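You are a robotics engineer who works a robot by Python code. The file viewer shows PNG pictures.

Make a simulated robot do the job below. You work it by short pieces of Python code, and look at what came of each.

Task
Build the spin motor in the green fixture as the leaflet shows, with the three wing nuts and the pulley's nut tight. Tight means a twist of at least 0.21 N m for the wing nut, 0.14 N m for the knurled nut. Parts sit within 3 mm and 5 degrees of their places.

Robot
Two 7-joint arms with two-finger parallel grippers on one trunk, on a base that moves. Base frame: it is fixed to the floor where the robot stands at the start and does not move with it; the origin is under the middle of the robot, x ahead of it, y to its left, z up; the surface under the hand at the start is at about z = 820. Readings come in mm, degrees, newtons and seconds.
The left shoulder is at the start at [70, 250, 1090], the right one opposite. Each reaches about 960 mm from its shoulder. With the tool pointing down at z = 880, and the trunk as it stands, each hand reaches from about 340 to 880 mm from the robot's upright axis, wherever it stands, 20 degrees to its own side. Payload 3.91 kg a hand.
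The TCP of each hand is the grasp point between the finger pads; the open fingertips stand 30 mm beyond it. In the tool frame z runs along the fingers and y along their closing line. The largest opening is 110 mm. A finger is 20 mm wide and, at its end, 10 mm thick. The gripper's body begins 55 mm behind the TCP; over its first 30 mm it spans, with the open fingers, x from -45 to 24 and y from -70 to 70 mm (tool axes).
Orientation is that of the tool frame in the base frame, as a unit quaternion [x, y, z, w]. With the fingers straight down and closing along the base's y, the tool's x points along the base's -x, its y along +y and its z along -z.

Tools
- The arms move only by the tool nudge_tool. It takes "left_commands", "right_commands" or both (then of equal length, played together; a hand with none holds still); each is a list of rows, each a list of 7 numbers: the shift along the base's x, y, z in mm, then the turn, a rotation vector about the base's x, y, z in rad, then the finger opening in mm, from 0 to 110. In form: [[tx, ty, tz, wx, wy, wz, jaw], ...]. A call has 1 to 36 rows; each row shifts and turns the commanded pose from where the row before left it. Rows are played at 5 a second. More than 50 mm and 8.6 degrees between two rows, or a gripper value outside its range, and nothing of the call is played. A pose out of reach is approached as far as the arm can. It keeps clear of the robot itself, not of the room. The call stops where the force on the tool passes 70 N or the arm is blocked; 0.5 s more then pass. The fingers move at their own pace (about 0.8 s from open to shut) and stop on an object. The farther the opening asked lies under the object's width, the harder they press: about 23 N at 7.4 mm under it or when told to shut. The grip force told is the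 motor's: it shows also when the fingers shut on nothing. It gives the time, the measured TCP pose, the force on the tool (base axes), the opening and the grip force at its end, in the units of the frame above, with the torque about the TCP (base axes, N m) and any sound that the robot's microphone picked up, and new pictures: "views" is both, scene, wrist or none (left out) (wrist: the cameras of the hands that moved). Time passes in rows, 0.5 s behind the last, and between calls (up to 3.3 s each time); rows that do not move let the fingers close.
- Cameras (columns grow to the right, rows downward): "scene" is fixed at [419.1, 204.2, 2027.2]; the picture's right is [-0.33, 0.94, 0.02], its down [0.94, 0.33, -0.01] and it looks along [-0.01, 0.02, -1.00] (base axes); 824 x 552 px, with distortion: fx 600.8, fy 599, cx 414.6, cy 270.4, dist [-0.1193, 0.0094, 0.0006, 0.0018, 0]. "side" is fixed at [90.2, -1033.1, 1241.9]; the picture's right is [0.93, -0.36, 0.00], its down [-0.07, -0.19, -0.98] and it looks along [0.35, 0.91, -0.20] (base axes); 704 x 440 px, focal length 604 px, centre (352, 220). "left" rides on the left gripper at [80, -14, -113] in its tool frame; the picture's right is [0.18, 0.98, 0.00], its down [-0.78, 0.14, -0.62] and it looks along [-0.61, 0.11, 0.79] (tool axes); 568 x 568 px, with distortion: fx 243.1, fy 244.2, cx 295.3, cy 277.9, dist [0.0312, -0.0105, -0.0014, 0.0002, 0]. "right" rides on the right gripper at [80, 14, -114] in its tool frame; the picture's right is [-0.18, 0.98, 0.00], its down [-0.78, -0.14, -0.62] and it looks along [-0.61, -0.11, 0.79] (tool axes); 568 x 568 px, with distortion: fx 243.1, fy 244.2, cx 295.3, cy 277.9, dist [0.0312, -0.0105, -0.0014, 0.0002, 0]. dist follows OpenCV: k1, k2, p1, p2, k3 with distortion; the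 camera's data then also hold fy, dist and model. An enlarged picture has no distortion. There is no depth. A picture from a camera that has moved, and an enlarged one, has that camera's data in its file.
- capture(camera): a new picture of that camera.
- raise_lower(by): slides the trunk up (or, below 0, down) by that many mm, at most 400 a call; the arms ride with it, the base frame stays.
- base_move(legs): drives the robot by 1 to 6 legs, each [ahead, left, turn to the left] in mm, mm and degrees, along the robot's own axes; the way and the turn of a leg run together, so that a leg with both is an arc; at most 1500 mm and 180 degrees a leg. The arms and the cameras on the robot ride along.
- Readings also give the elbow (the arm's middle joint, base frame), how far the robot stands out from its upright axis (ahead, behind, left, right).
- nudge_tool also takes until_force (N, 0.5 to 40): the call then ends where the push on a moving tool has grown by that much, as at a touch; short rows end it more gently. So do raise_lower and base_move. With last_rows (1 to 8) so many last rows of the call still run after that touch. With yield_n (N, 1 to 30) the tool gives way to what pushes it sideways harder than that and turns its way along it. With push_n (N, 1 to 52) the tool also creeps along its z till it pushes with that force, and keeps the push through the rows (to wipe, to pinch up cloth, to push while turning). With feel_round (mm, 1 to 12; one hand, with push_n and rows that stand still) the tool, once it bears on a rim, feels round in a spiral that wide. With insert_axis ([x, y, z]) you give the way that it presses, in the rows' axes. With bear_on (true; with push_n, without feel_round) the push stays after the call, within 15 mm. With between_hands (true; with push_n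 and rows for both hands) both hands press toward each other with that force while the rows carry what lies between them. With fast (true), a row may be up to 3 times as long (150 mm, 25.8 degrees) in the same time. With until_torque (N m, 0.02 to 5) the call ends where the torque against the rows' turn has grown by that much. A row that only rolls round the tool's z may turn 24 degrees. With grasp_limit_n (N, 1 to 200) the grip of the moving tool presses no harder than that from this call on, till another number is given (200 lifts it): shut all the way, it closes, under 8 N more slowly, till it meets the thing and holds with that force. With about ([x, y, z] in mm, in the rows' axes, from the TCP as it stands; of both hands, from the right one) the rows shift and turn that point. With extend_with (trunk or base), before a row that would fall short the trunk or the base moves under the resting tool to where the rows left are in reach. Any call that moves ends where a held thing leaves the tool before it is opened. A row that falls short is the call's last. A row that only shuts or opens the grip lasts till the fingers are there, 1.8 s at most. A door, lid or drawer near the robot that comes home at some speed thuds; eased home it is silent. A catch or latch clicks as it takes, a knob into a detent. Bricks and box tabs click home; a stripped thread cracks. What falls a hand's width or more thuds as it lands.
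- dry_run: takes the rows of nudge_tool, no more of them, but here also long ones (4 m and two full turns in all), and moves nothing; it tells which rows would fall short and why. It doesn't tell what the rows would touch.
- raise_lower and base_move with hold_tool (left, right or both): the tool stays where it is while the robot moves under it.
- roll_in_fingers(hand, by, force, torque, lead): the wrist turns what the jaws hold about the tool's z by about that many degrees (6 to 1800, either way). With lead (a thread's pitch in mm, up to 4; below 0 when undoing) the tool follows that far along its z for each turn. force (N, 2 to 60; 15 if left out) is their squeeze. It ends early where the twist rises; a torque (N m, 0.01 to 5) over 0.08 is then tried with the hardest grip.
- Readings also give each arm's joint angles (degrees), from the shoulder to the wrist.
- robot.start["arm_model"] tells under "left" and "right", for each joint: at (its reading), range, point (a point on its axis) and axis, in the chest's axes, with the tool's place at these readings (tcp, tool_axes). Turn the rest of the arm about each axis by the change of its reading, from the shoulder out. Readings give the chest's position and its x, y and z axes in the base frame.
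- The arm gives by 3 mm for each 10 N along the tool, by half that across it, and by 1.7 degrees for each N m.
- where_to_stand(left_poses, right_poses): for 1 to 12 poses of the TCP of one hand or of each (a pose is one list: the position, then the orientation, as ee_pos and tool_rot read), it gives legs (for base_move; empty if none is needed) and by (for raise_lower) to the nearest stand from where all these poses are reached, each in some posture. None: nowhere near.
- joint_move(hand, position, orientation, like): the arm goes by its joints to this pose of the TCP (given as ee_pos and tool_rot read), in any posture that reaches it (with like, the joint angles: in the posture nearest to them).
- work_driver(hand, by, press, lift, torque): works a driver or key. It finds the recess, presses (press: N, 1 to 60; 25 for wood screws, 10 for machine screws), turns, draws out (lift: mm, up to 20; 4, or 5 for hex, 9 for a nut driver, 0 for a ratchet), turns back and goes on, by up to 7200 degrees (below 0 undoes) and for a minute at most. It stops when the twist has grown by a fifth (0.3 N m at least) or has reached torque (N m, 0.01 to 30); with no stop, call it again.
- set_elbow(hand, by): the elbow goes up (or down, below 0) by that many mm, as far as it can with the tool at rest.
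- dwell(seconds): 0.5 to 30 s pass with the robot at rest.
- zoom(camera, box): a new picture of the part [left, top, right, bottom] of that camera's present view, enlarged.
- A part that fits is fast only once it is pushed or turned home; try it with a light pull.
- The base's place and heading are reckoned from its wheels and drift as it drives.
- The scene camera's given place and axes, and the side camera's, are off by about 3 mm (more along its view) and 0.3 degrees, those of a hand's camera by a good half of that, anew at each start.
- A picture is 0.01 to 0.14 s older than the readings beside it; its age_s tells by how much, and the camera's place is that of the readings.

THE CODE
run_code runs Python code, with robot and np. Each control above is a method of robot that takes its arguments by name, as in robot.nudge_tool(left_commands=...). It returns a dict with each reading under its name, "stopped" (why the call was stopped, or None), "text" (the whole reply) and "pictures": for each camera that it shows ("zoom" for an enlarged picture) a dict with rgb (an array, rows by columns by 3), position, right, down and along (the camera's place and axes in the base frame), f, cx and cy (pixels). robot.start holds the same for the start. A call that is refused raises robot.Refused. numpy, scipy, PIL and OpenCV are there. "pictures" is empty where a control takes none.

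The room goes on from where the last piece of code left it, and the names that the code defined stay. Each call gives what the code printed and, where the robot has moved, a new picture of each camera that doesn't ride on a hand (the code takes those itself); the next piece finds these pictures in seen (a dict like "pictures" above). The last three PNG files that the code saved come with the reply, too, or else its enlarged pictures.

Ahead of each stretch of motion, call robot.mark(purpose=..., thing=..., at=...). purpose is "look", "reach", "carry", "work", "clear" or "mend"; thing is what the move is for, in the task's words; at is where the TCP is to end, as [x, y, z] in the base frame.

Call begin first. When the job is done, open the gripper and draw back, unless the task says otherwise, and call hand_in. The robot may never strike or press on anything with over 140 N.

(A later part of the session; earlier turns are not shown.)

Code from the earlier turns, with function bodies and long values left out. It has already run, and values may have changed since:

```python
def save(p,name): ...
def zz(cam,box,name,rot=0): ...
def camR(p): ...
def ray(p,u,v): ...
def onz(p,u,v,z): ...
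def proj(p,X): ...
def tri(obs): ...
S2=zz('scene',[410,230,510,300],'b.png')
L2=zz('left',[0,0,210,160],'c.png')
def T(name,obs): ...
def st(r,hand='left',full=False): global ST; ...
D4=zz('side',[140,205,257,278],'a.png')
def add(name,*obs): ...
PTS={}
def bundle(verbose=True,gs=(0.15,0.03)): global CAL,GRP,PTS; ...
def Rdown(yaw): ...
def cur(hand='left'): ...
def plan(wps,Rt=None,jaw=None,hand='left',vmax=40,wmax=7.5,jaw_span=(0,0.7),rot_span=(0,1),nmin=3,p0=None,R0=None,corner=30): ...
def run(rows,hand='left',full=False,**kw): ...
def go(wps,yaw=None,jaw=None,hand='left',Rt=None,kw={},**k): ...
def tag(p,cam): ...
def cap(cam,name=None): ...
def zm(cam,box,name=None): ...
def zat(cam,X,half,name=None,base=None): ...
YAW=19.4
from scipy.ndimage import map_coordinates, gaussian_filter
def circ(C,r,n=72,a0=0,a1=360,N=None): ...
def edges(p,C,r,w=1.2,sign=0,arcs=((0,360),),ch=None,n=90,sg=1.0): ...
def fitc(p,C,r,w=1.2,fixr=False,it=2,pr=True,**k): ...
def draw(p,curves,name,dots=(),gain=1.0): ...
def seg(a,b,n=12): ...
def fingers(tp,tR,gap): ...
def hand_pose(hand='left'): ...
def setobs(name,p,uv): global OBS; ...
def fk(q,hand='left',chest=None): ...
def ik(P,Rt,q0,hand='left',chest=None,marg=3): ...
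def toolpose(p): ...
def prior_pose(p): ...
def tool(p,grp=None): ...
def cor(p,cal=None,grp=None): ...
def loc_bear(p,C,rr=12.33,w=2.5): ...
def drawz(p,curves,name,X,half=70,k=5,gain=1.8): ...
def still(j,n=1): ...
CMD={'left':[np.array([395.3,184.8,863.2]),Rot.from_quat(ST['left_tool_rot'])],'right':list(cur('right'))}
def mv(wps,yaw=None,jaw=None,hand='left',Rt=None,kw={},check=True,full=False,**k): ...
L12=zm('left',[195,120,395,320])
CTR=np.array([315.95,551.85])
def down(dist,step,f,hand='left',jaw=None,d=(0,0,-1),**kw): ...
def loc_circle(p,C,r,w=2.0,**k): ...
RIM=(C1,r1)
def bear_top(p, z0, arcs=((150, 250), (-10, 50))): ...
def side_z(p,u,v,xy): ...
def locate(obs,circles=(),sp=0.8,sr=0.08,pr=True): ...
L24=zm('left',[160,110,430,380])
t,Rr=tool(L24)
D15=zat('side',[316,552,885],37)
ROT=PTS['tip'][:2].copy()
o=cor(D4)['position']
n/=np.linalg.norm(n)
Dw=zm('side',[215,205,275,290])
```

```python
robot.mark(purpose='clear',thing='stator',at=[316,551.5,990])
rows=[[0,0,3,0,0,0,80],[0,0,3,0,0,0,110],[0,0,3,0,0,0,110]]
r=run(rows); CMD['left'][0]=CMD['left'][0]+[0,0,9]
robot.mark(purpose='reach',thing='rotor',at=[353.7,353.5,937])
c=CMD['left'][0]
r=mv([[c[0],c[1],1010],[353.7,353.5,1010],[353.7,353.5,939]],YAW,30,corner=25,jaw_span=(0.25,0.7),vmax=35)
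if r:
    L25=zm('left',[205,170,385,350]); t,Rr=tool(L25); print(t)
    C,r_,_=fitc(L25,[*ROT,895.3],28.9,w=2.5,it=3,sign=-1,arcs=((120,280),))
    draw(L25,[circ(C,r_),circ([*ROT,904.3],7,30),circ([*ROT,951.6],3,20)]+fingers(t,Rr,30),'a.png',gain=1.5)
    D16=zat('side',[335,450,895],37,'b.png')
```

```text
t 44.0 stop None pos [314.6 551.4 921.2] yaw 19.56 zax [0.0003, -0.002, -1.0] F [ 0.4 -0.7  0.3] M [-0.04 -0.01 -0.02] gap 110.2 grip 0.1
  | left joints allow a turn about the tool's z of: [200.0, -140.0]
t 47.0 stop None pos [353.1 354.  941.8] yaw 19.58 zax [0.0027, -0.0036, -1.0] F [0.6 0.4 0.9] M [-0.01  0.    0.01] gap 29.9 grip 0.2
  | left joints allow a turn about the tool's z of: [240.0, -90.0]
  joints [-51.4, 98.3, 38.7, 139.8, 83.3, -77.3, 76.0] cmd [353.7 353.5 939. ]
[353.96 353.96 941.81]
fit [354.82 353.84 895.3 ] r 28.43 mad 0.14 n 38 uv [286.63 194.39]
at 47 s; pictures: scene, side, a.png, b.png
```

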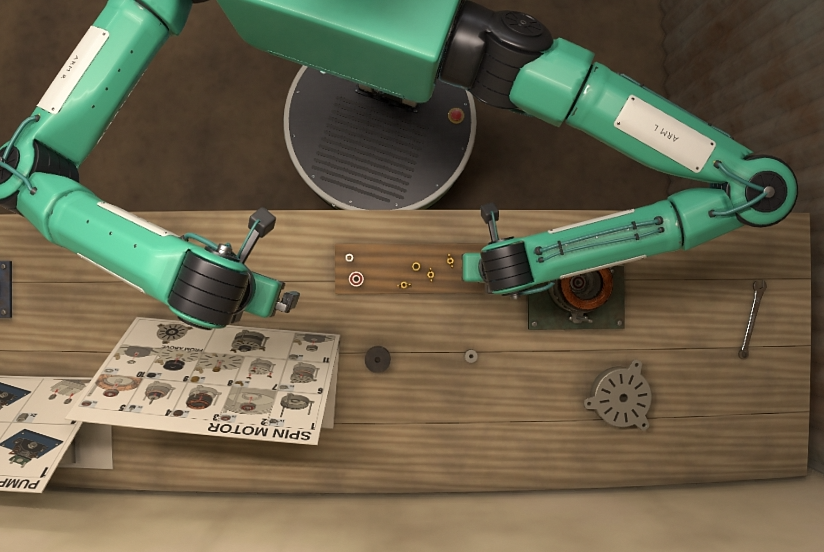

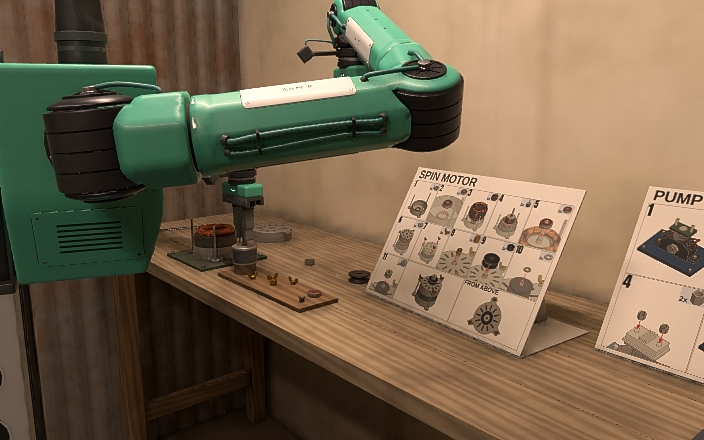

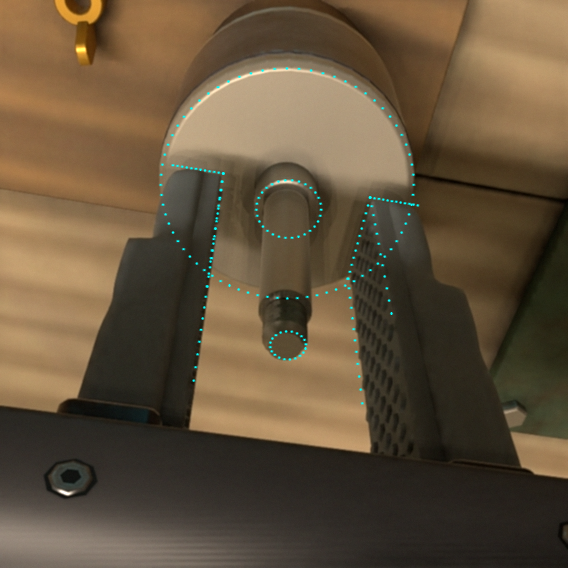

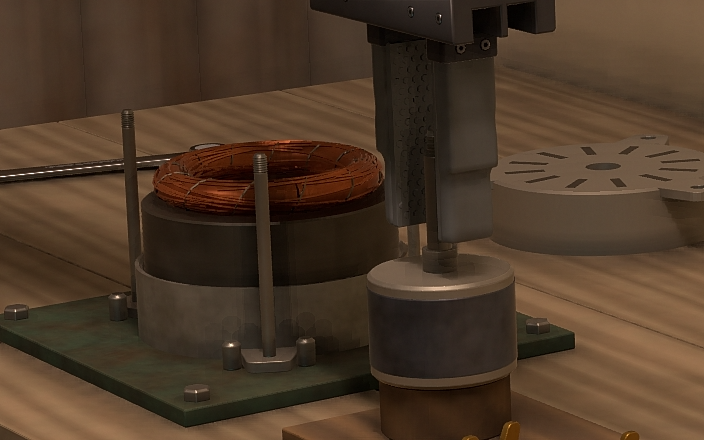

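```python
CMD['left'][0]=t.copy()
r=mv([[353.7,353.5,937.8]],vmax=5,jaw=22)
r=run(still(0,1))
robot.mark(purpose='carry',thing='rotor into the stator',at=[316,552,934])
r=mv([[353.7,353.5,975]],vmax=9)
D17=zat('side',[335,450,905],37,'b.png')
L26=zm('left',[205,170,385,350],'a.png'); t,Rr=tool(L26); print(t)
```

```text
t 47.7 stop None pos [351.8 353.2 937.4] yaw 19.70 zax [0.001, -0.0059, -1.0] F [ 0.  -0.7  0.3] M [ 0.02 -0.03  0.  ] gap 21.7 grip 0.0
  | left joints allow a turn about the tool's z of: [250.0, -90.0]
  joints [-51.8, 98.3, 38.2, 139.7, 82.7, -76.8, 76.1] cmd [353.7 353.5 937.8]
t 48.3 stop None pos [353.3 354.2 937.7] yaw 19.58 zax [-0.002, -0.0003, -1.0] F [ 0.5 -2.5  0.3] M [-0.03  0.    0.02] gap 9.6 grip 22.8
  | left joints allow a turn about the tool's z of: [250.0, -90.0]
t 50.4 stop None pos [351.3 354.9 974.4] yaw 19.58 zax [0.0036, 0.0027, -1.0] F [ 0.   1.3 -9.8] M [ 0.01  0.02 -0.02] gap 9.6 grip 23.0
  | left joints allow a turn about the tool's z of: [240.0, -90.0]
  joints [-46.5, 97.5, 40.5, 140.6, 88.2, -82.0, 75.5] cmd [353.7 353.5 975. ]
[353.2  354.2  974.52]
at 50 s; pictures: scene, side, b.png, a.png
```

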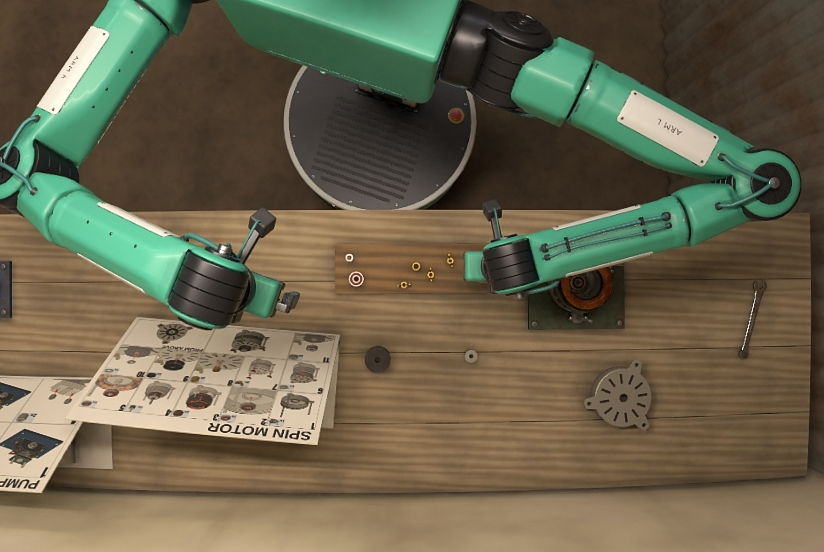

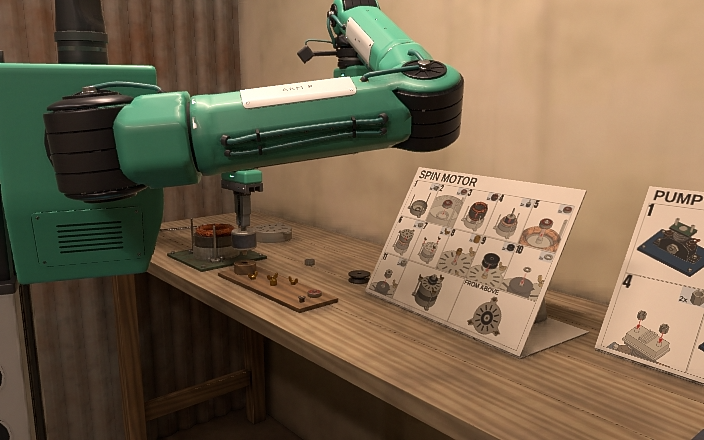

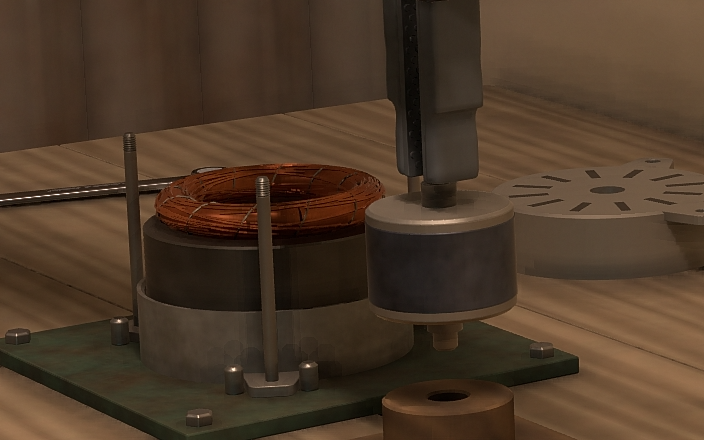

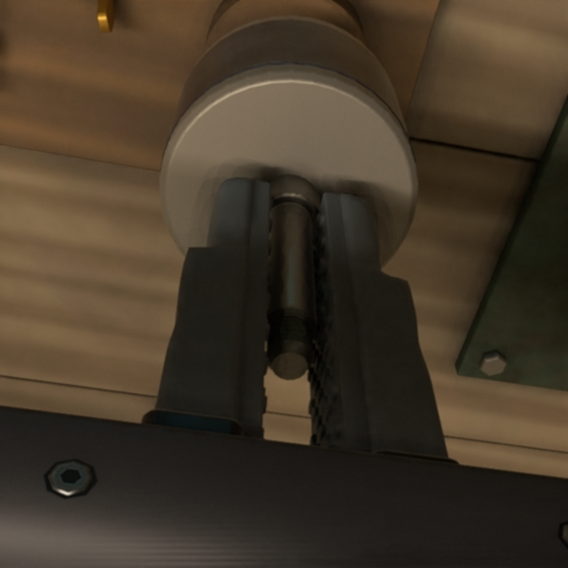

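```python
zs=side_z(D17,446,350,ROT-n*4)[2]; zc=side_z(D17,446,332,ROT-n*7)[2]; zb=side_z(D17,443,325,ROT-n*29)[2]; zt=side_z(D17,438,225,ROT-n*28.5)[2]
print('stub bottom',zs,'collar bottom',zc,'body bottom',zb,'body top',zt,'tool',t[2]); STUB=t[2]-zs
r=mv([[353.7,353.5,921+STUB+14],[316,551.8,921+STUB+14],[316,551.8,906+(t[2]-zb)]],YAW,vmax=22,corner=12)
if r:
    La=zm('left',[170,60,420,310]); t,Rr=tool(La); print(t)
    save(np.clip(La['rgb']*1.5,0,255),'a.png')
    D18=zat('side',[316,552,905],37,'b.png')
```

```text
stub bottom 873.1434464806316 collar bottom 881.2764669058424 body bottom 889.8041861092897 body top 929.6345743369807 tool 974.5239890959803
t 54.0 stop None pos [313.3 552.6 987.7] yaw 19.58 zax [0.0016, 0.0023, -1.0] F [-0.2  0.5 -9.2] M [ 0.03 -0.02  0.  ] gap 9.6 grip 23.0
  | left joints allow a turn about the tool's z of: [200.0, -140.0]
  joints [-47.5, 65.1, 60.2, 126.0, 81.8, -107.3, 34.0] cmd [316.   551.8  990.72]
[314.4  551.77 988.49]
at 54 s; pictures: scene, side, a.png, b.png
```

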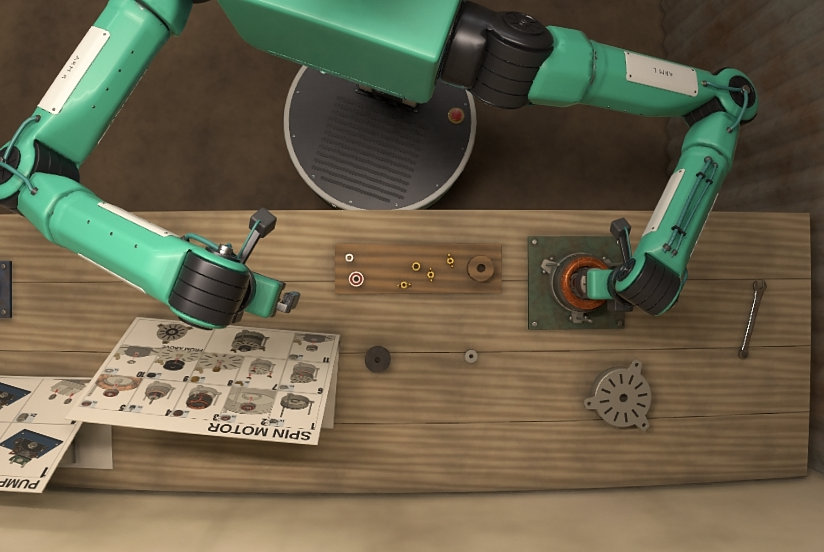

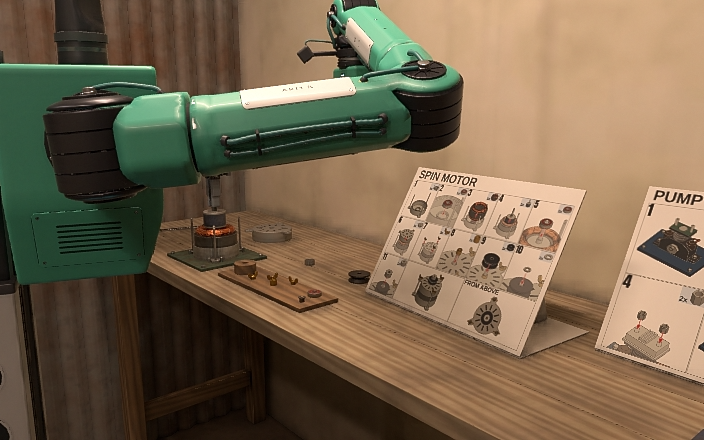

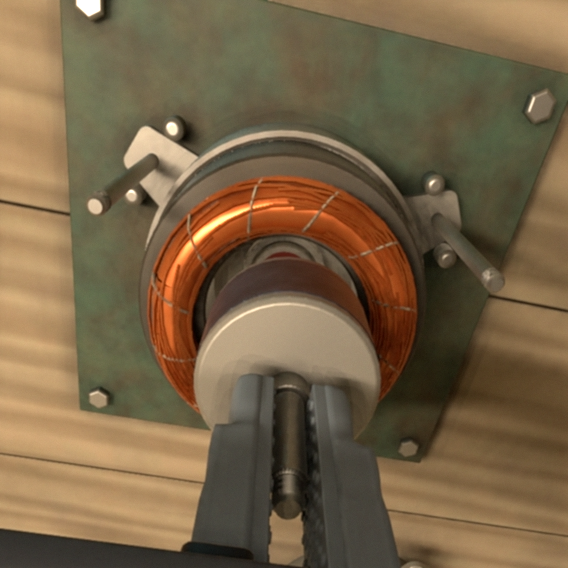

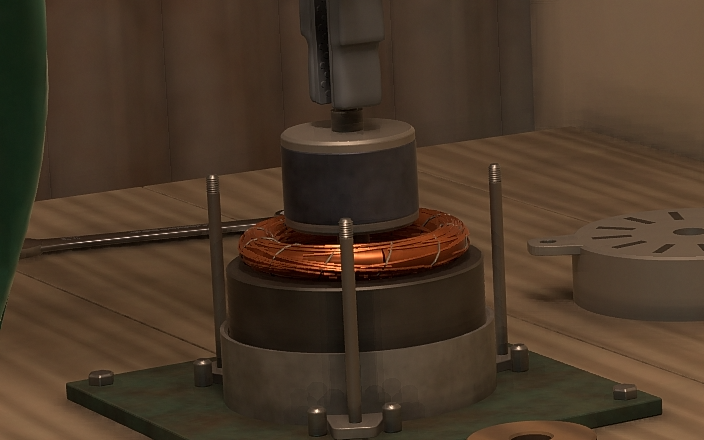

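```python
def sil(p,xy,r,z0,z1,w=2.0,sides=(-1,1),n=14,pr=True):
    """offset (mm, along the side camera's right) of a vertical cylinder's outline from the model"""
    q=cor(p); g=gaussian_filter(p['rgb'].astype(float),(0.8,0.8,0)); o=q['position']; nn=np.array(xy)-o[:2]; nn/=np.linalg.norm(nn); rt=np.array([nn[1],-nn[0]])
    out={}
    for s in sides:
        D=0
        for z in np.linspace(z0,z1,n):
            rr=np.linspace(-w,w,81); X=np.c_[np.array(xy)+np.outer(s*r+rr,rt),np.full(81,z)]; uv=proj(q,X)
            v=np.stack([map_coordinates(g[...,k],[uv[:,1],uv[:,0]],order=3,prefilter=False) for k in range(3)],1)
            D=D+np.linalg.norm(np.gradient(v,axis=0),axis=1)
        out[s]=rr[np.argmax(D)]
    if pr: print('sil z',z0,z1,{k:round(v,2) for k,v in out.items()},'mid %.2f'%np.mean(list(out.values())),'rt',rt)
    return np.mean(list(out.values())),rt
Lb=zm('left',[165,25,305,175]); 
ob=[(La,'b2',540,106),(La,'b3',98,398),(La,'b4',408,448),(La,'s1',95,206),(La,'s2',496,283.5)]
E=edges(La,*RIM,w=2.5,sign=-1,arcs=((140,260),))
t,Rr=locate(ob,[(La,RIM[0],RIM[1],E)])
Lc=zm('left',[225,150,365,290])
Ct,r_,_=fitc(Lc,[t[0],t[1],t[2]-(974.52-929.9)],29.0,w=2.5,it=3,arcs=((80,140),(260,320)),sign=-1)
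Cb,r_,_=fitc(Lc,[t[0],t[1],t[2]-(974.52-893.5)],29.7,w=2.0,it=3,arcs=((150,250),),fixr=True)
sil(D18,CTR,29.7,912,935,w=3); sil(D18,CTR,29.7,912,918,w=3); sil(D18,CTR,29.7,930,936,w=3); sil(D18,CTR,55.7,866,882); sil(D18,CTR,59.4,840,855)
draw(Lc,[circ(Ct,29),circ(Cb,29.7)],'a.png',gain=1.6)
drawz(D18,[circ(Ct,29,60),circ(Cb,29.7,60),circ([*CTR,886.5],55.7,100)],'b.png',[316,552,910],half=110,k=3,gain=2)
```

```text
located [ 0.65  0.96  0.15 -0.02 -0.04  0.  ] tool [315.05 552.73 988.64] res [-0.2 -1.5 -1.1  0.3  0.1 -0.3  0.6 -0.5  0.4  0.2]
fit [316.07 553.29 944.02] r 28.92 mad 0.04 n 28 uv [289.28 336.47]
fit [314.57 552.44 907.62] r 29.70 mad 0.18 n 15 uv [289.04 243.68]
sil z 912 935 {-1: np.float64(0.15), 1: np.float64(-1.2)} mid -0.53 rt [ 0.99 -0.14]
sil z 912 918 {-1: np.float64(0.15), 1: np.float64(-1.2)} mid -0.53 rt [ 0.99 -0.14]
sil z 930 936 {-1: np.float64(0.45), 1: np.float64(-1.35)} mid -0.45 rt [ 0.99 -0.14]
sil z 866 882 {-1: np.float64(0.2), 1: np.float64(0.1)} mid 0.15 rt [ 0.99 -0.14]
sil z 840 855 {-1: np.float64(-0.45), 1: np.float64(0.6)} mid 0.08 rt [ 0.99 -0.14]
at 54 s; pictures: a.png, b.png
```

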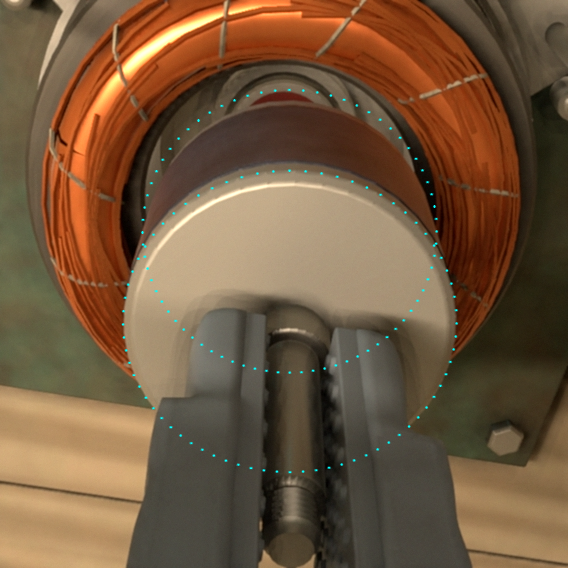

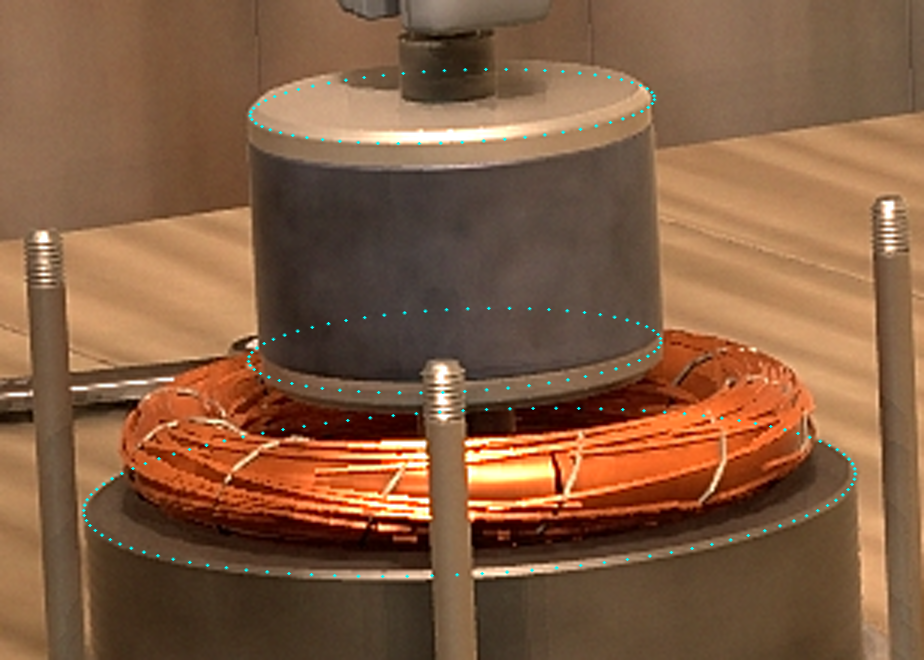

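```python
CMD['left'][0]=t.copy()
r=mv([t+[0.45,-1.25,-6],t+[0.45,-1.25,-12]],vmax=5)
r=down(32,4,7)
if r['stopped'] is None: r=down(22,1.5,22)
La=zm('left',[160,90,440,370]); t,Rr=tool(La); print(t)
save(np.clip(La['rgb']*1.5,0,255),'a.png')
D19=zat('side',[316,552,895],37,'b.png')
```

```text
t 55.2 stop None pos [316.1 551.3 976.3] yaw 19.58 zax [0.002, 0.0003, -1.0] F [-0.3  0.5 -8.8] M [ 0.03  0.01 -0.01] gap 9.6 grip 23.4
  | left joints allow a turn about the tool's z of: [200.0, -140.0]
  joints [-47.8, 64.9, 58.3, 126.0, 80.6, -105.5, 34.0] cmd [315.5  551.48 976.64]
t 57.3 stop None pos [315.9 551.7 945.7] yaw 19.58 zax [0.002, 0.0003, -1.0] F [-0.8  0.2 -8.5] M [-0.02  0.07  0.02] gap 9.6 grip 22.8
  | left joints allow a turn about the tool's z of: [200.0, -140.0]
t 60.6 stop stopped in row 14 (left hand): the force on the tool changed by as much as was asked; the commanded pose now lies on the row's line, as far along as the tool got pos [316.6 551.1 933.3] yaw 19.58 zax [0.0036, 0.0027, -1.0] F [ 0.2  0.8 -7.3] M [-0.01 -0.02 -0.02] gap 9.6 grip 23.0
  | left joints allow a turn about the tool's z of: [200.0, -140.0]
  | stopped in row 14 (left hand): the force on the tool changed by as much as was asked; the commanded pose now lies on the row's line, as far along as the tool got
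[316.89 550.79 934.  ]
at 61 s; pictures: scene, side, a.png, b.png
```

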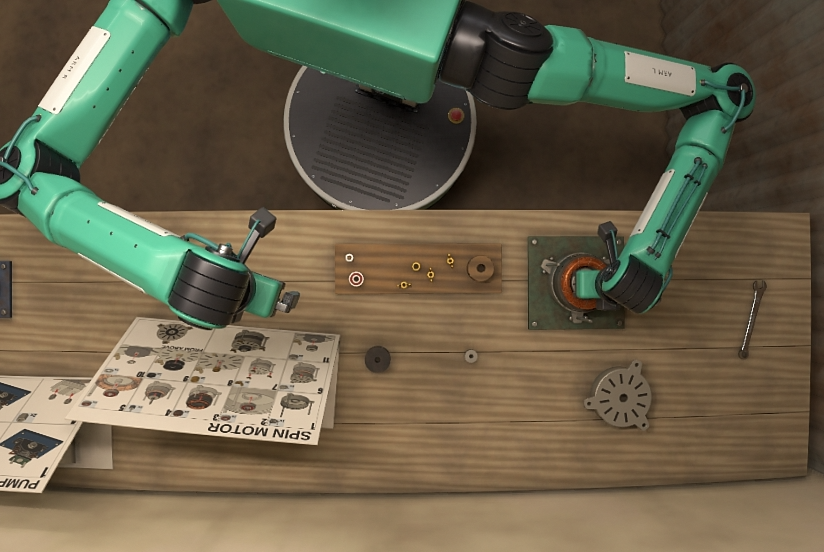

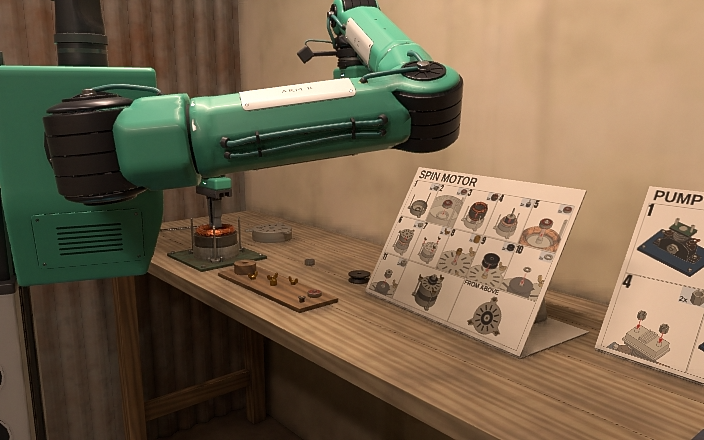

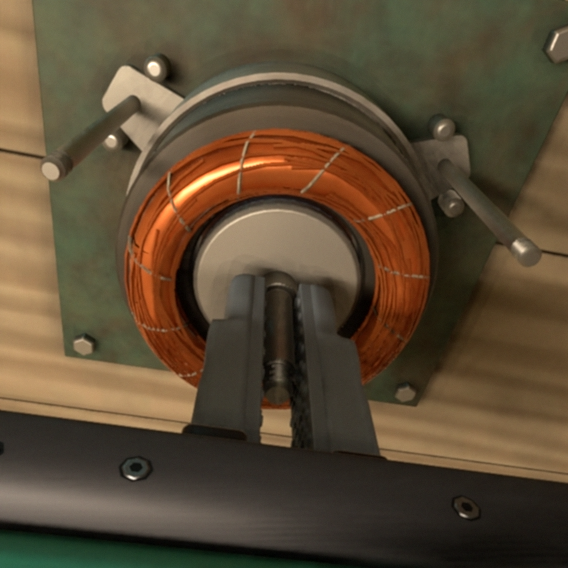

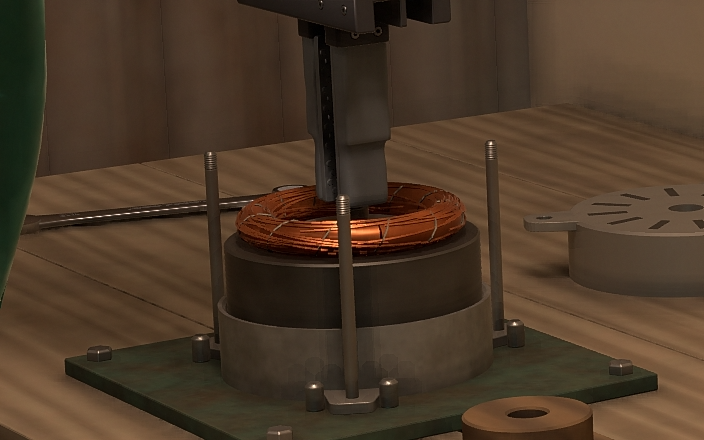

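```python
ch=ST['chest position']; print(ch,ST['left_joint angles'])
qa0=np.array(ST['left_joint angles'])
def sim(Pa,Pb,qa_guess,qb_guess):
    qa,e1=ik(np.array(Pa,float),Rdown(YAW),np.array(qa_guess,float),marg=1); qb,e2=ik(np.array(Pb,float),Rdown(YAW),np.array(qb_guess,float),marg=1)
    print(np.round(qa),round(e1,1),np.round(qb),round(e2,1))
    for s in np.linspace(0,1,7):
        p,R,pts=fk(qa+(qb-qa)*s); print('   ',np.round(p),'tilt %.0f'%np.degrees(np.arccos(-R[2,2])),'elbow',np.round(pts[3]))
    return qb
qb=sim([316,552,1020],[420,260,1010],[-47,66,64,126,84,-111,35],[120,60,-130,135,90,-75,90])
qb=sim([316,552,1020],[370,370,1020],[-47,66,64,126,84,-111,35],[120,85,-125,135,90,-85,70])
qb=sim([345,410,1020],[400,320,1020],[-47,88,50,138,90,-95,65],[110,75,-115,135,90,-85,70])
print(robot.dry_run(left_commands=[[0,0,90,0,0,0,30],[110,-300,0,0,0,0,30],[28,-124,-120,0,0,0,30],[0,0,-40,0,0,0,30]])['text'])
```

```text
[1.5, 2.1, 1178.2] [-49.9, 63.7, 53.5, 125.4, 76.4, -99.7, 33.0]
[ -46.   68.   64.  125.   86. -111.   35.] 0.0 [ 123.   58. -124.  132.   99.  -75.   87.] 0.0
code49:7: RuntimeWarning: invalid value encountered in arccos
  p,R,pts=fk(qa+(qb-qa)*s); print('   ',np.round(p),'tilt %.0f'%np.degrees(np.arccos(-R[2,2])),'elbow',np.round(pts[3]))
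    [ 316.  552. 1020.] tilt nan elbow [ -22.  628. 1078.]
    [371. 463. 985.] tilt 12 elbow [  39.  621. 1028.]
    [415. 361. 983.] tilt 20 elbow [ 120.  613. 1013.]
    [432. 271. 996.] tilt 22 elbow [ 202.  603. 1040.]
    [ 429.  217. 1005.] tilt 18 elbow [ 263.  594. 1105.]
    [ 423.  214. 1006.] tilt 9 elbow [ 287.  587. 1196.]
    [ 420.  260. 1010.] tilt nan elbow [ 263.  583. 1292.]
[ -46.   68.   64.  125.   86. -111.   35.] 0.0 [ 125.   84. -120.  136.   96.  -91.   71.] 0.0
    [ 316.  552. 1020.] tilt nan elbow [ -22.  628. 1078.]
    [ 369.  473. 1005.] tilt 6 elbow [  48.  632. 1055.]
    [ 400.  406. 1011.] tilt 8 elbow [ 111.  634. 1068.]
    [ 409.  367. 1020.] tilt 5 elbow [ 152.  637. 1107.]
    [ 404.  355. 1026.] tilt 2 elbow [ 163.  640. 1152.]
    [ 389.  361. 1026.] tilt 1 elbow [ 150.  643. 1187.]
    [ 370.  370. 1020.] tilt nan elbow [ 124.  647. 1204.]
[-45.  86.  53. 137.  94. -98.  64.] 0.0 [ 114.   73. -111.  134.   97.  -87.   79.] 0.0
    [ 345.  410. 1020.] tilt nan elbow [  68.  651. 1159.]
    [ 351.  393. 1009.] tilt 5 elbow [  76.  650. 1138.]
    [ 362.  366. 1002.] tilt 9 elbow [  98.  647. 1121.]
    [ 375.  336. 1000.] tilt 11 elbow [ 132.  643. 1120.]
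    [ 386.  313. 1003.] tilt 10 elbow [ 167.  638. 1138.]
    [ 394.  306. 1010.] tilt 6 elbow [ 191.  633. 1176.]
    [ 400.  320. 1020.] tilt nan elbow [ 195.  628. 1227.]
left hand would fall short: row 3, 4 (row 3: joint 1, 2 at its end (1 is at the shoulder); short by 27.0 mm and 0.0 degrees; another posture of the arm reaches the last pose; with extend_with the robot looks for a place from which the rows are in reach)
at 61 s; pictures: scene, side
```

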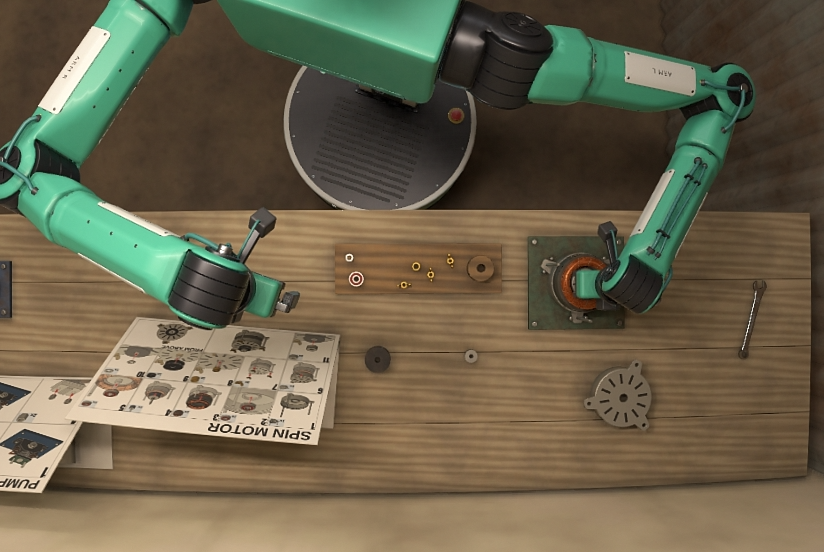

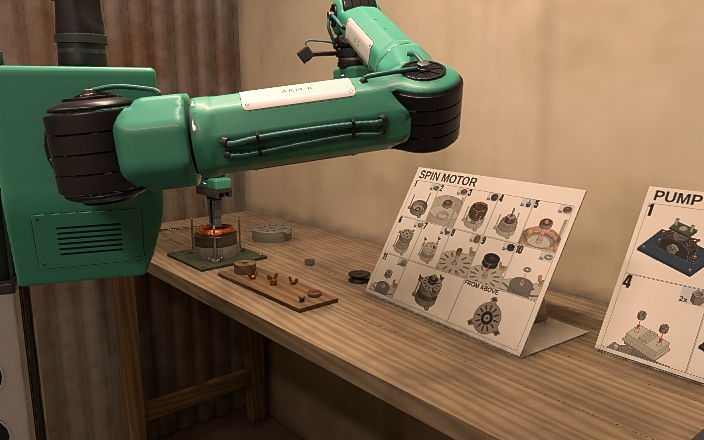

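```python
CMD['left'][0]=t.copy()
robot.mark(purpose='clear',thing='rotor',at=[316,552,1020])
r=run([[0,0,0,0,0,0,24],[0,0,0,0,0,0,24]])
r=mv([[316.3,551.5,1020]],jaw=42,jaw_span=(0.3,1),vmax=30)
robot.mark(purpose='reach',thing='second bearing',at=[454.4,128.1,864])
qb,e=ik(np.array([405,310,1015.]),Rdown(YAW),np.array([105,72,-110,134,95,-87,79.])); print(qb,e)
r=robot.joint_move(hand='left',position=[405,310,1015],orientation=[float(x) for x in Rdown(YAW).as_quat()],like=[float(x) for x in qb]); st(r,full=True)
CMD['left']=[np.array([405,310,1015.]),Rdown(YAW)]
```

```text
t 61.4 stop None pos [315.7 550.1 932.2] yaw 19.58 zax [0.0039, 0.0007, -1.0] F [-0.1  0.3  0.2] M [ 0.   -0.02  0.  ] gap 23.3 grip 0.0
  | left joints allow a turn about the tool's z of: [200.0, -140.0]
t 63.3 stop None pos [ 313.5  551.1 1019.7] yaw 19.70 zax [0.0046, -0.0033, -1.0] F [0.1 0.2 0.5] M [ 0.02  0.01 -0.03] gap 42.6 grip 0.1
  | left joints allow a turn about the tool's z of: [200.0, -130.0]
  joints [-46.1, 66.7, 63.7, 125.9, 85.6, -111.1, 35.3] cmd [ 316.3  551.5 1020. ]
[ 108.83   71.57 -106.55  133.61   95.3   -86.95   80.44] 8.84881253542691e-05
t 69.6 stop None pos [ 405.9  308.6 1015.2] yaw 19.23 zax [-0.0039, -0.0007, -1.0] F [-0.9  0.1  0.7] M [0.02 0.01 0.01] gap 42.6 grip 0.1
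time_s: 69.6
left_ee_pos: [405.9, 308.6, 1015.2]
left_tool_rot: [-0.167, 0.986, 0.0, -0.002]
left_ft_force: [-0.9, 0.1, 0.7]
left_moment: [0.02, 0.01, 0.01]
left_finger_gap: 42.6
left_grip_force: 0.1
left_joint angles: [105.4, 71.9, -102.1, 133.8, 95.4, -88.6, 80.4]
left_elbow: [208.8, 623.2, 1213.4]
right_ee_pos: [500.4, 13.1, 1188.6]
right_tool_rot: [0.001, 1.0, 0.0, 0.0]
right_ft_force: [0.1, 0.4, 0.2]
right_moment: [0.01, -0.02, -0.02]
right_finger_gap: 110.0
right_grip_force: 0.1
right_joint angles: [96.0, 13.3, -66.6, 96.9, -80.4, 113.8, -93.2]
right_elbow: [461.0, -324.3, 1227.1]
trunk travel left (down, up): [-614.0, 326.0]
robot x, y, heading: [-0.7, 2.5, 0.0]
stands out: [547.0, 290.0, 698.0, 396.0]
chest position: [1.8, 1.8, 1179.1]
chest axes: [[1.0, 0.0, -0.0017], [0.0, 1.0, -0.0005], [0.0017, 0.0005, 1.0]]
at 70 s; pictures: scene, side
```

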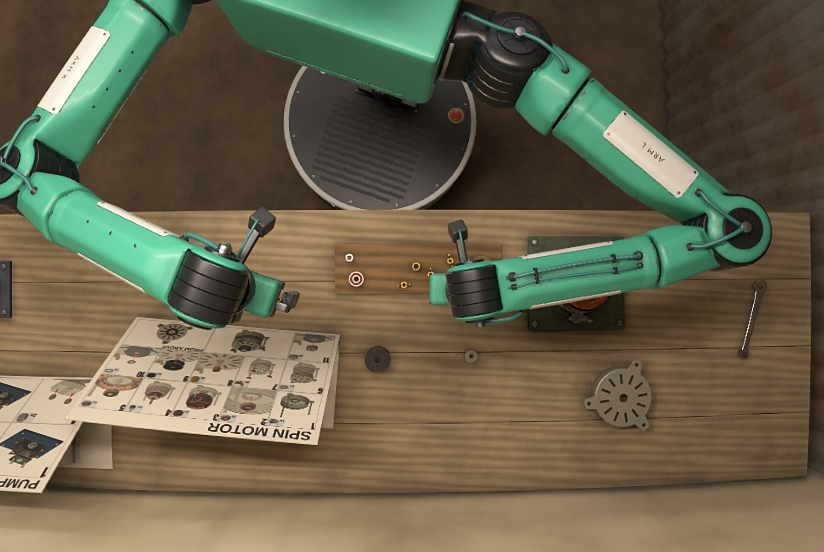

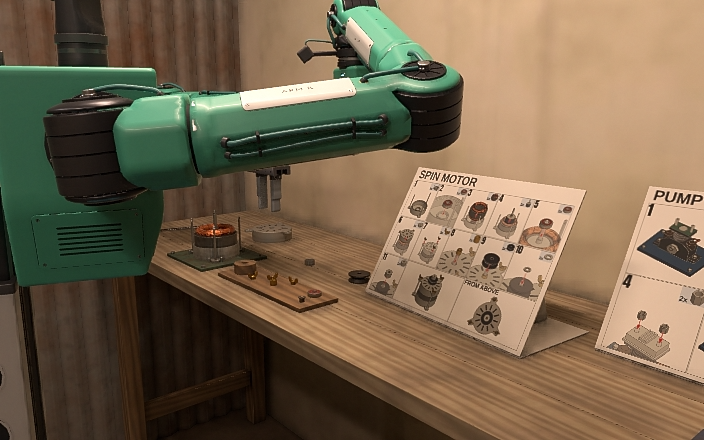

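```python
b=PTS['bearB']; print(b)
r=mv([[b[0]-3,b[1]+12,905],[b[0],b[1],880]],YAW,40,corner=40)
if r:
    La=zm('left',[230,185,360,315]); t,Rr=tool(La); print(t)
    C,C2,uv,r_=loc_bear(La,b,w=3); print(C,C2,r_,'in tool',Rr.inv().apply(C2-t))
    draw(La,fingers(t,Rr,40),'a.png',gain=1.6)
    D20=zat('side',[430,150,850],37,'b.png')
```

```text
[454.48 128.13 838.74]
t 71.9 stop None pos [454.6 127.4 882. ] yaw 19.34 zax [-0.0043, 0.0013, -1.0] F [-0.1  0.  -0.6] M [-0.01  0.   -0.01] gap 40.7 grip 0.2
  | left joints allow a turn about the tool's z of: [270.0, -70.0]
  joints [88.7, 37.8, -106.9, 120.6, 80.0, -75.5, 103.6] cmd [454.48 128.13 880.  ]
[455.5  126.99 882.09]
[455.07 127.66 838.74] [455.72 128.04 837.28] 12.214317603318497 in tool [-0.76  0.8  44.81]
at 72 s; pictures: scene, side, a.png, b.png
```

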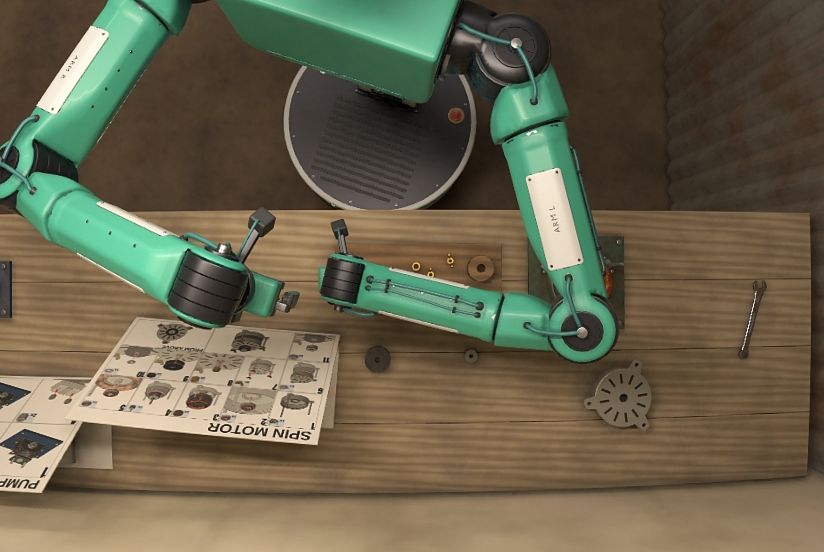

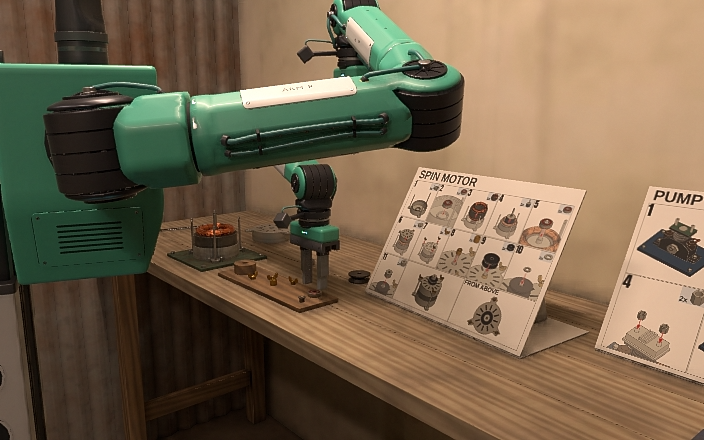

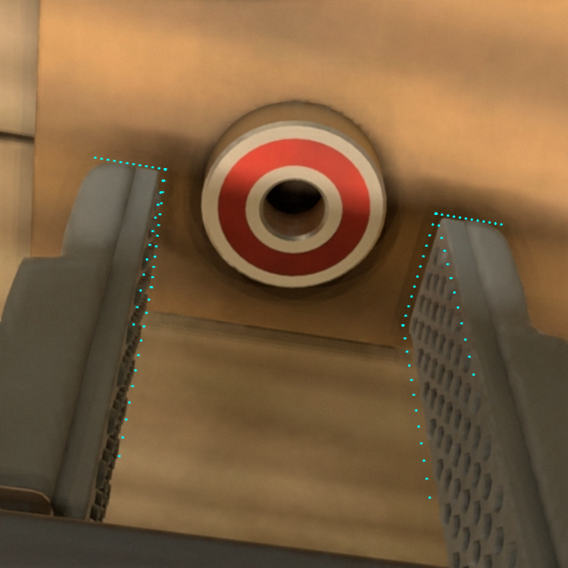

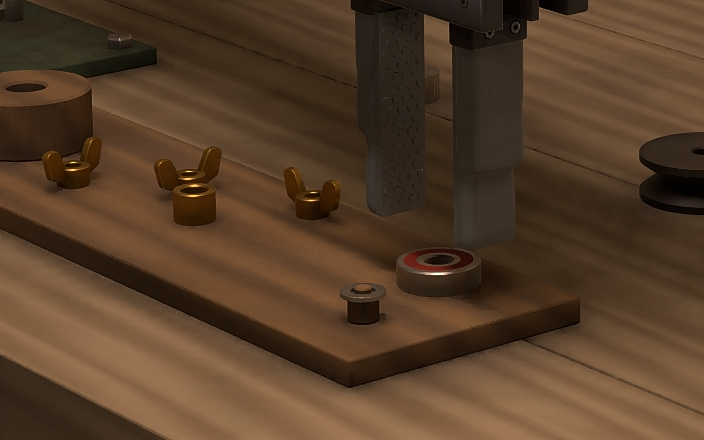

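```python
CMD['left'][0]=t.copy()
r=mv([[C[0],C[1],t[2]-21.0]],jaw=36,vmax=8)
r=run(still(20,1))
La=zm('left',[230,185,360,315]); t,Rr=tool(La)
C,C2,uv,r_=loc_bear(La,t+Rr.apply([0,0,22.5]),rr=12.24); BT=Rr.inv().apply(C2-t); print(t,r_,'in tool',BT)
robot.mark(purpose='carry',thing='second bearing onto the shaft',at=[316,552,933])
c=CMD['left'][0]; zf=947.8+9.7+BT[2]+8
r=mv([[c[0],c[1],890],[415,260,985],[316,551.8,zf+20],[316,551.8,zf]],YAW,corner=30,vmax=38)
if r:
    La=zm('left',[170,60,420,310]); t,Rr=tool(La); print(t)
    save(np.clip(La['rgb']*1.5,0,255),'a.png')
    D21=zat('side',[316,552,925],37,'b.png')
```

```text
t 73.6 stop None pos [454.4 128.6 859.9] yaw 19.34 zax [-0.0039, -0.0007, -1.0] F [ 0.4 -1.   1.1] M [ 0.03 -0.04  0.  ] gap 35.7 grip 0.0
  | left joints allow a turn about the tool's z of: [270.0, -70.0]
  joints [89.1, 37.4, -109.4, 120.2, 79.2, -73.2, 103.8] cmd [455.07 127.66 861.09]
t 74.2 stop None pos [454.2 128.9 860.1] yaw 19.34 zax [-0.0039, -0.0007, -1.0] F [0.1 0.6 1.9] M [-0.07 -0.01 -0.01] gap 29.2 grip 21.0
  | left joints allow a turn about the tool's z of: [270.0, -70.0]
[454.62 128.71 860.48] 12.257984441955573 in tool [-0.29  0.17 22.3 ]
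t 78.5 stop None pos [314.6 554.8 985. ] yaw 19.34 zax [-0.0039, -0.0007, -1.0] F [ 0.7 -1.   0.3] M [-0.01  0.    0.03] gap 29.2 grip 21.0
  | left joints allow a turn about the tool's z of: [200.0, -130.0]
  joints [106.9, 110.6, -102.7, 125.5, 87.1, -96.2, 34.6] cmd [316.  551.8 987.8]
[315.73 554.08 985.99]
at 79 s; pictures: scene, side, a.png, b.png
```

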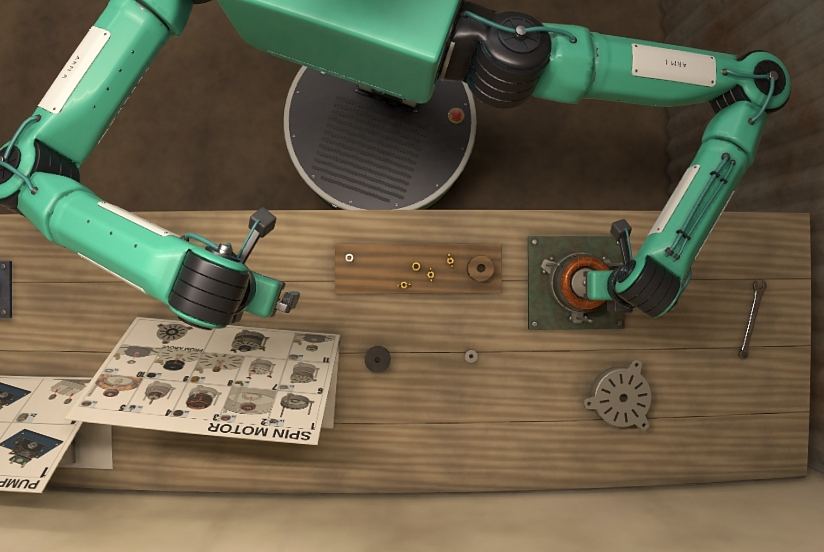

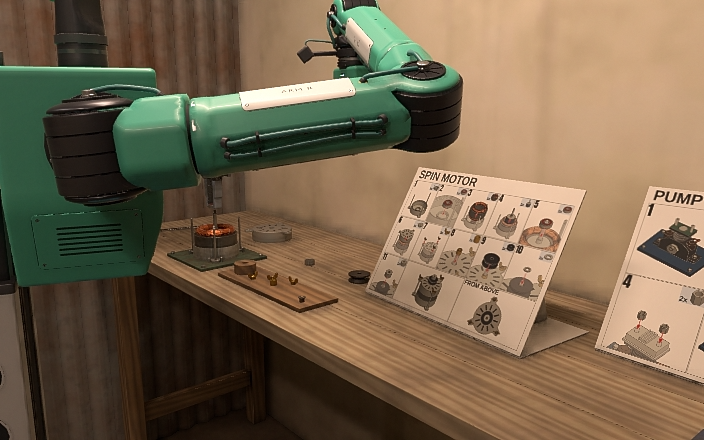

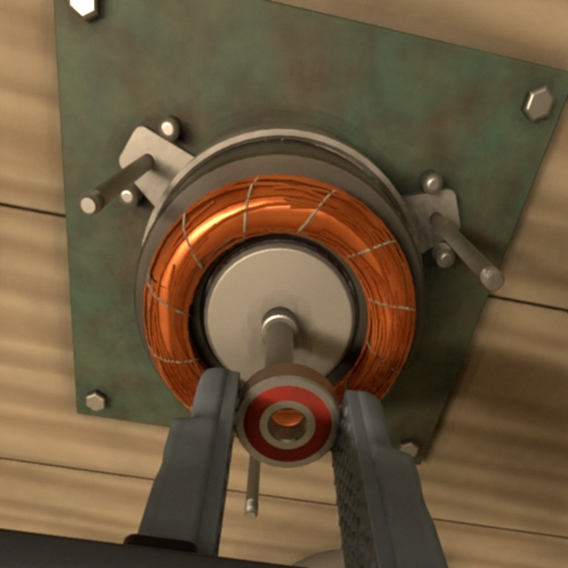

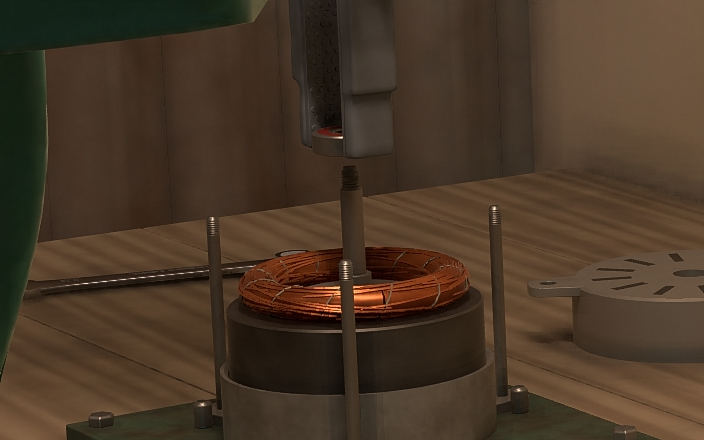

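```python
ob=[(La,'b2',539,103),(La,'b3',95,402),(La,'b4',409,450),(La,'s1',87.5,205.5),(La,'s2',495.5,283),(La,'s3',251,513)]
E=edges(La,*RIM,w=2.5,sign=-1,arcs=((140,260),))
t,Rr=locate(ob,[(La,RIM[0],RIM[1],E)])
Lc=zm('left',[240,165,350,275])
C,C2,uv,r_=loc_bear(Lc,t+Rr.apply(BT),rr=12.24); print('bearing',C2,Rr.inv().apply(C2-t))
Ct,r_,_=fitc(Lc,[*CTR,889.3],28.0,w=2,it=3,arcs=((70,330),),sign=-1)
def shaft_u(p,xy,z0,z1,rad=5,w=2.5):
    """sideways offset (along the hand's y) of an upright shaft's outline in a hand picture"""
    return sil(p,xy,rad,z0,z1,w=w)
shaft_u(Lc,CTR,906,914); shaft_u(Lc,CTR,916,924)
sil(D21,CTR,5,908,918,w=2.5); sil(D21,CTR,5,926,936,w=2.5); sil(D21,CTR,3.9,940,945,w=2.0);  sil(D21,CTR,55.7,866,882)
sil(D21,C2[:2],14.5,C2[2]-8,C2[2]-2,sides=(-1,))
draw(Lc,[circ(Ct,r_),circ([*CTR,900.5],7,30),circ([*CTR,938],5,30)],'a.png',gain=1.6)
drawz(D21,[circ(C2,14.5,40),circ(C2-[0,0,9.7],14.5,40),circ([*CTR,938.2],5,16),circ([*CTR,947.8],3,12)],'b.png',[316,552,945],half=60,k=5,gain=2.5)
```

```text
located [ 0.1   0.3  -0.22 -0.   -0.07 -0.05] tool [315.83 554.38 985.77] res [-0.3 -0.9 -1.5 -0.6 -1.  -0.1  0.4 -1.1  0.4 -1.  -1.4  3. ]
bearing [315.95 554.55 963.68] [-0.26  0.13 22.09]
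fit [316.72 551.85 889.3 ] r 28.86 mad 0.03 n 65 uv [273.91 201.07]
sil z 906 914 {-1: np.float64(0.5), 1: np.float64(0.12)} mid 0.31 rt [ 0.47 -0.88]
sil z 916 924 {-1: np.float64(0.56), 1: np.float64(0.0)} mid 0.28 rt [ 0.47 -0.88]
sil z 908 918 {-1: np.float64(0.62), 1: np.float64(0.25)} mid 0.44 rt [ 0.99 -0.14]
sil z 926 936 {-1: np.float64(0.69), 1: np.float64(0.19)} mid 0.44 rt [ 0.99 -0.14]
sil z 940 945 {-1: np.float64(0.8), 1: np.float64(-0.3)} mid 0.25 rt [ 0.99 -0.14]
sil z 866 882 {-1: np.float64(-0.9), 1: np.float64(0.15)} mid -0.38 rt [ 0.99 -0.14]
sil z 955.675820761947 961.675820761947 {-1: np.float64(-0.45)} mid -0.45 rt [ 0.99 -0.14]
at 79 s; pictures: a.png, b.png
```

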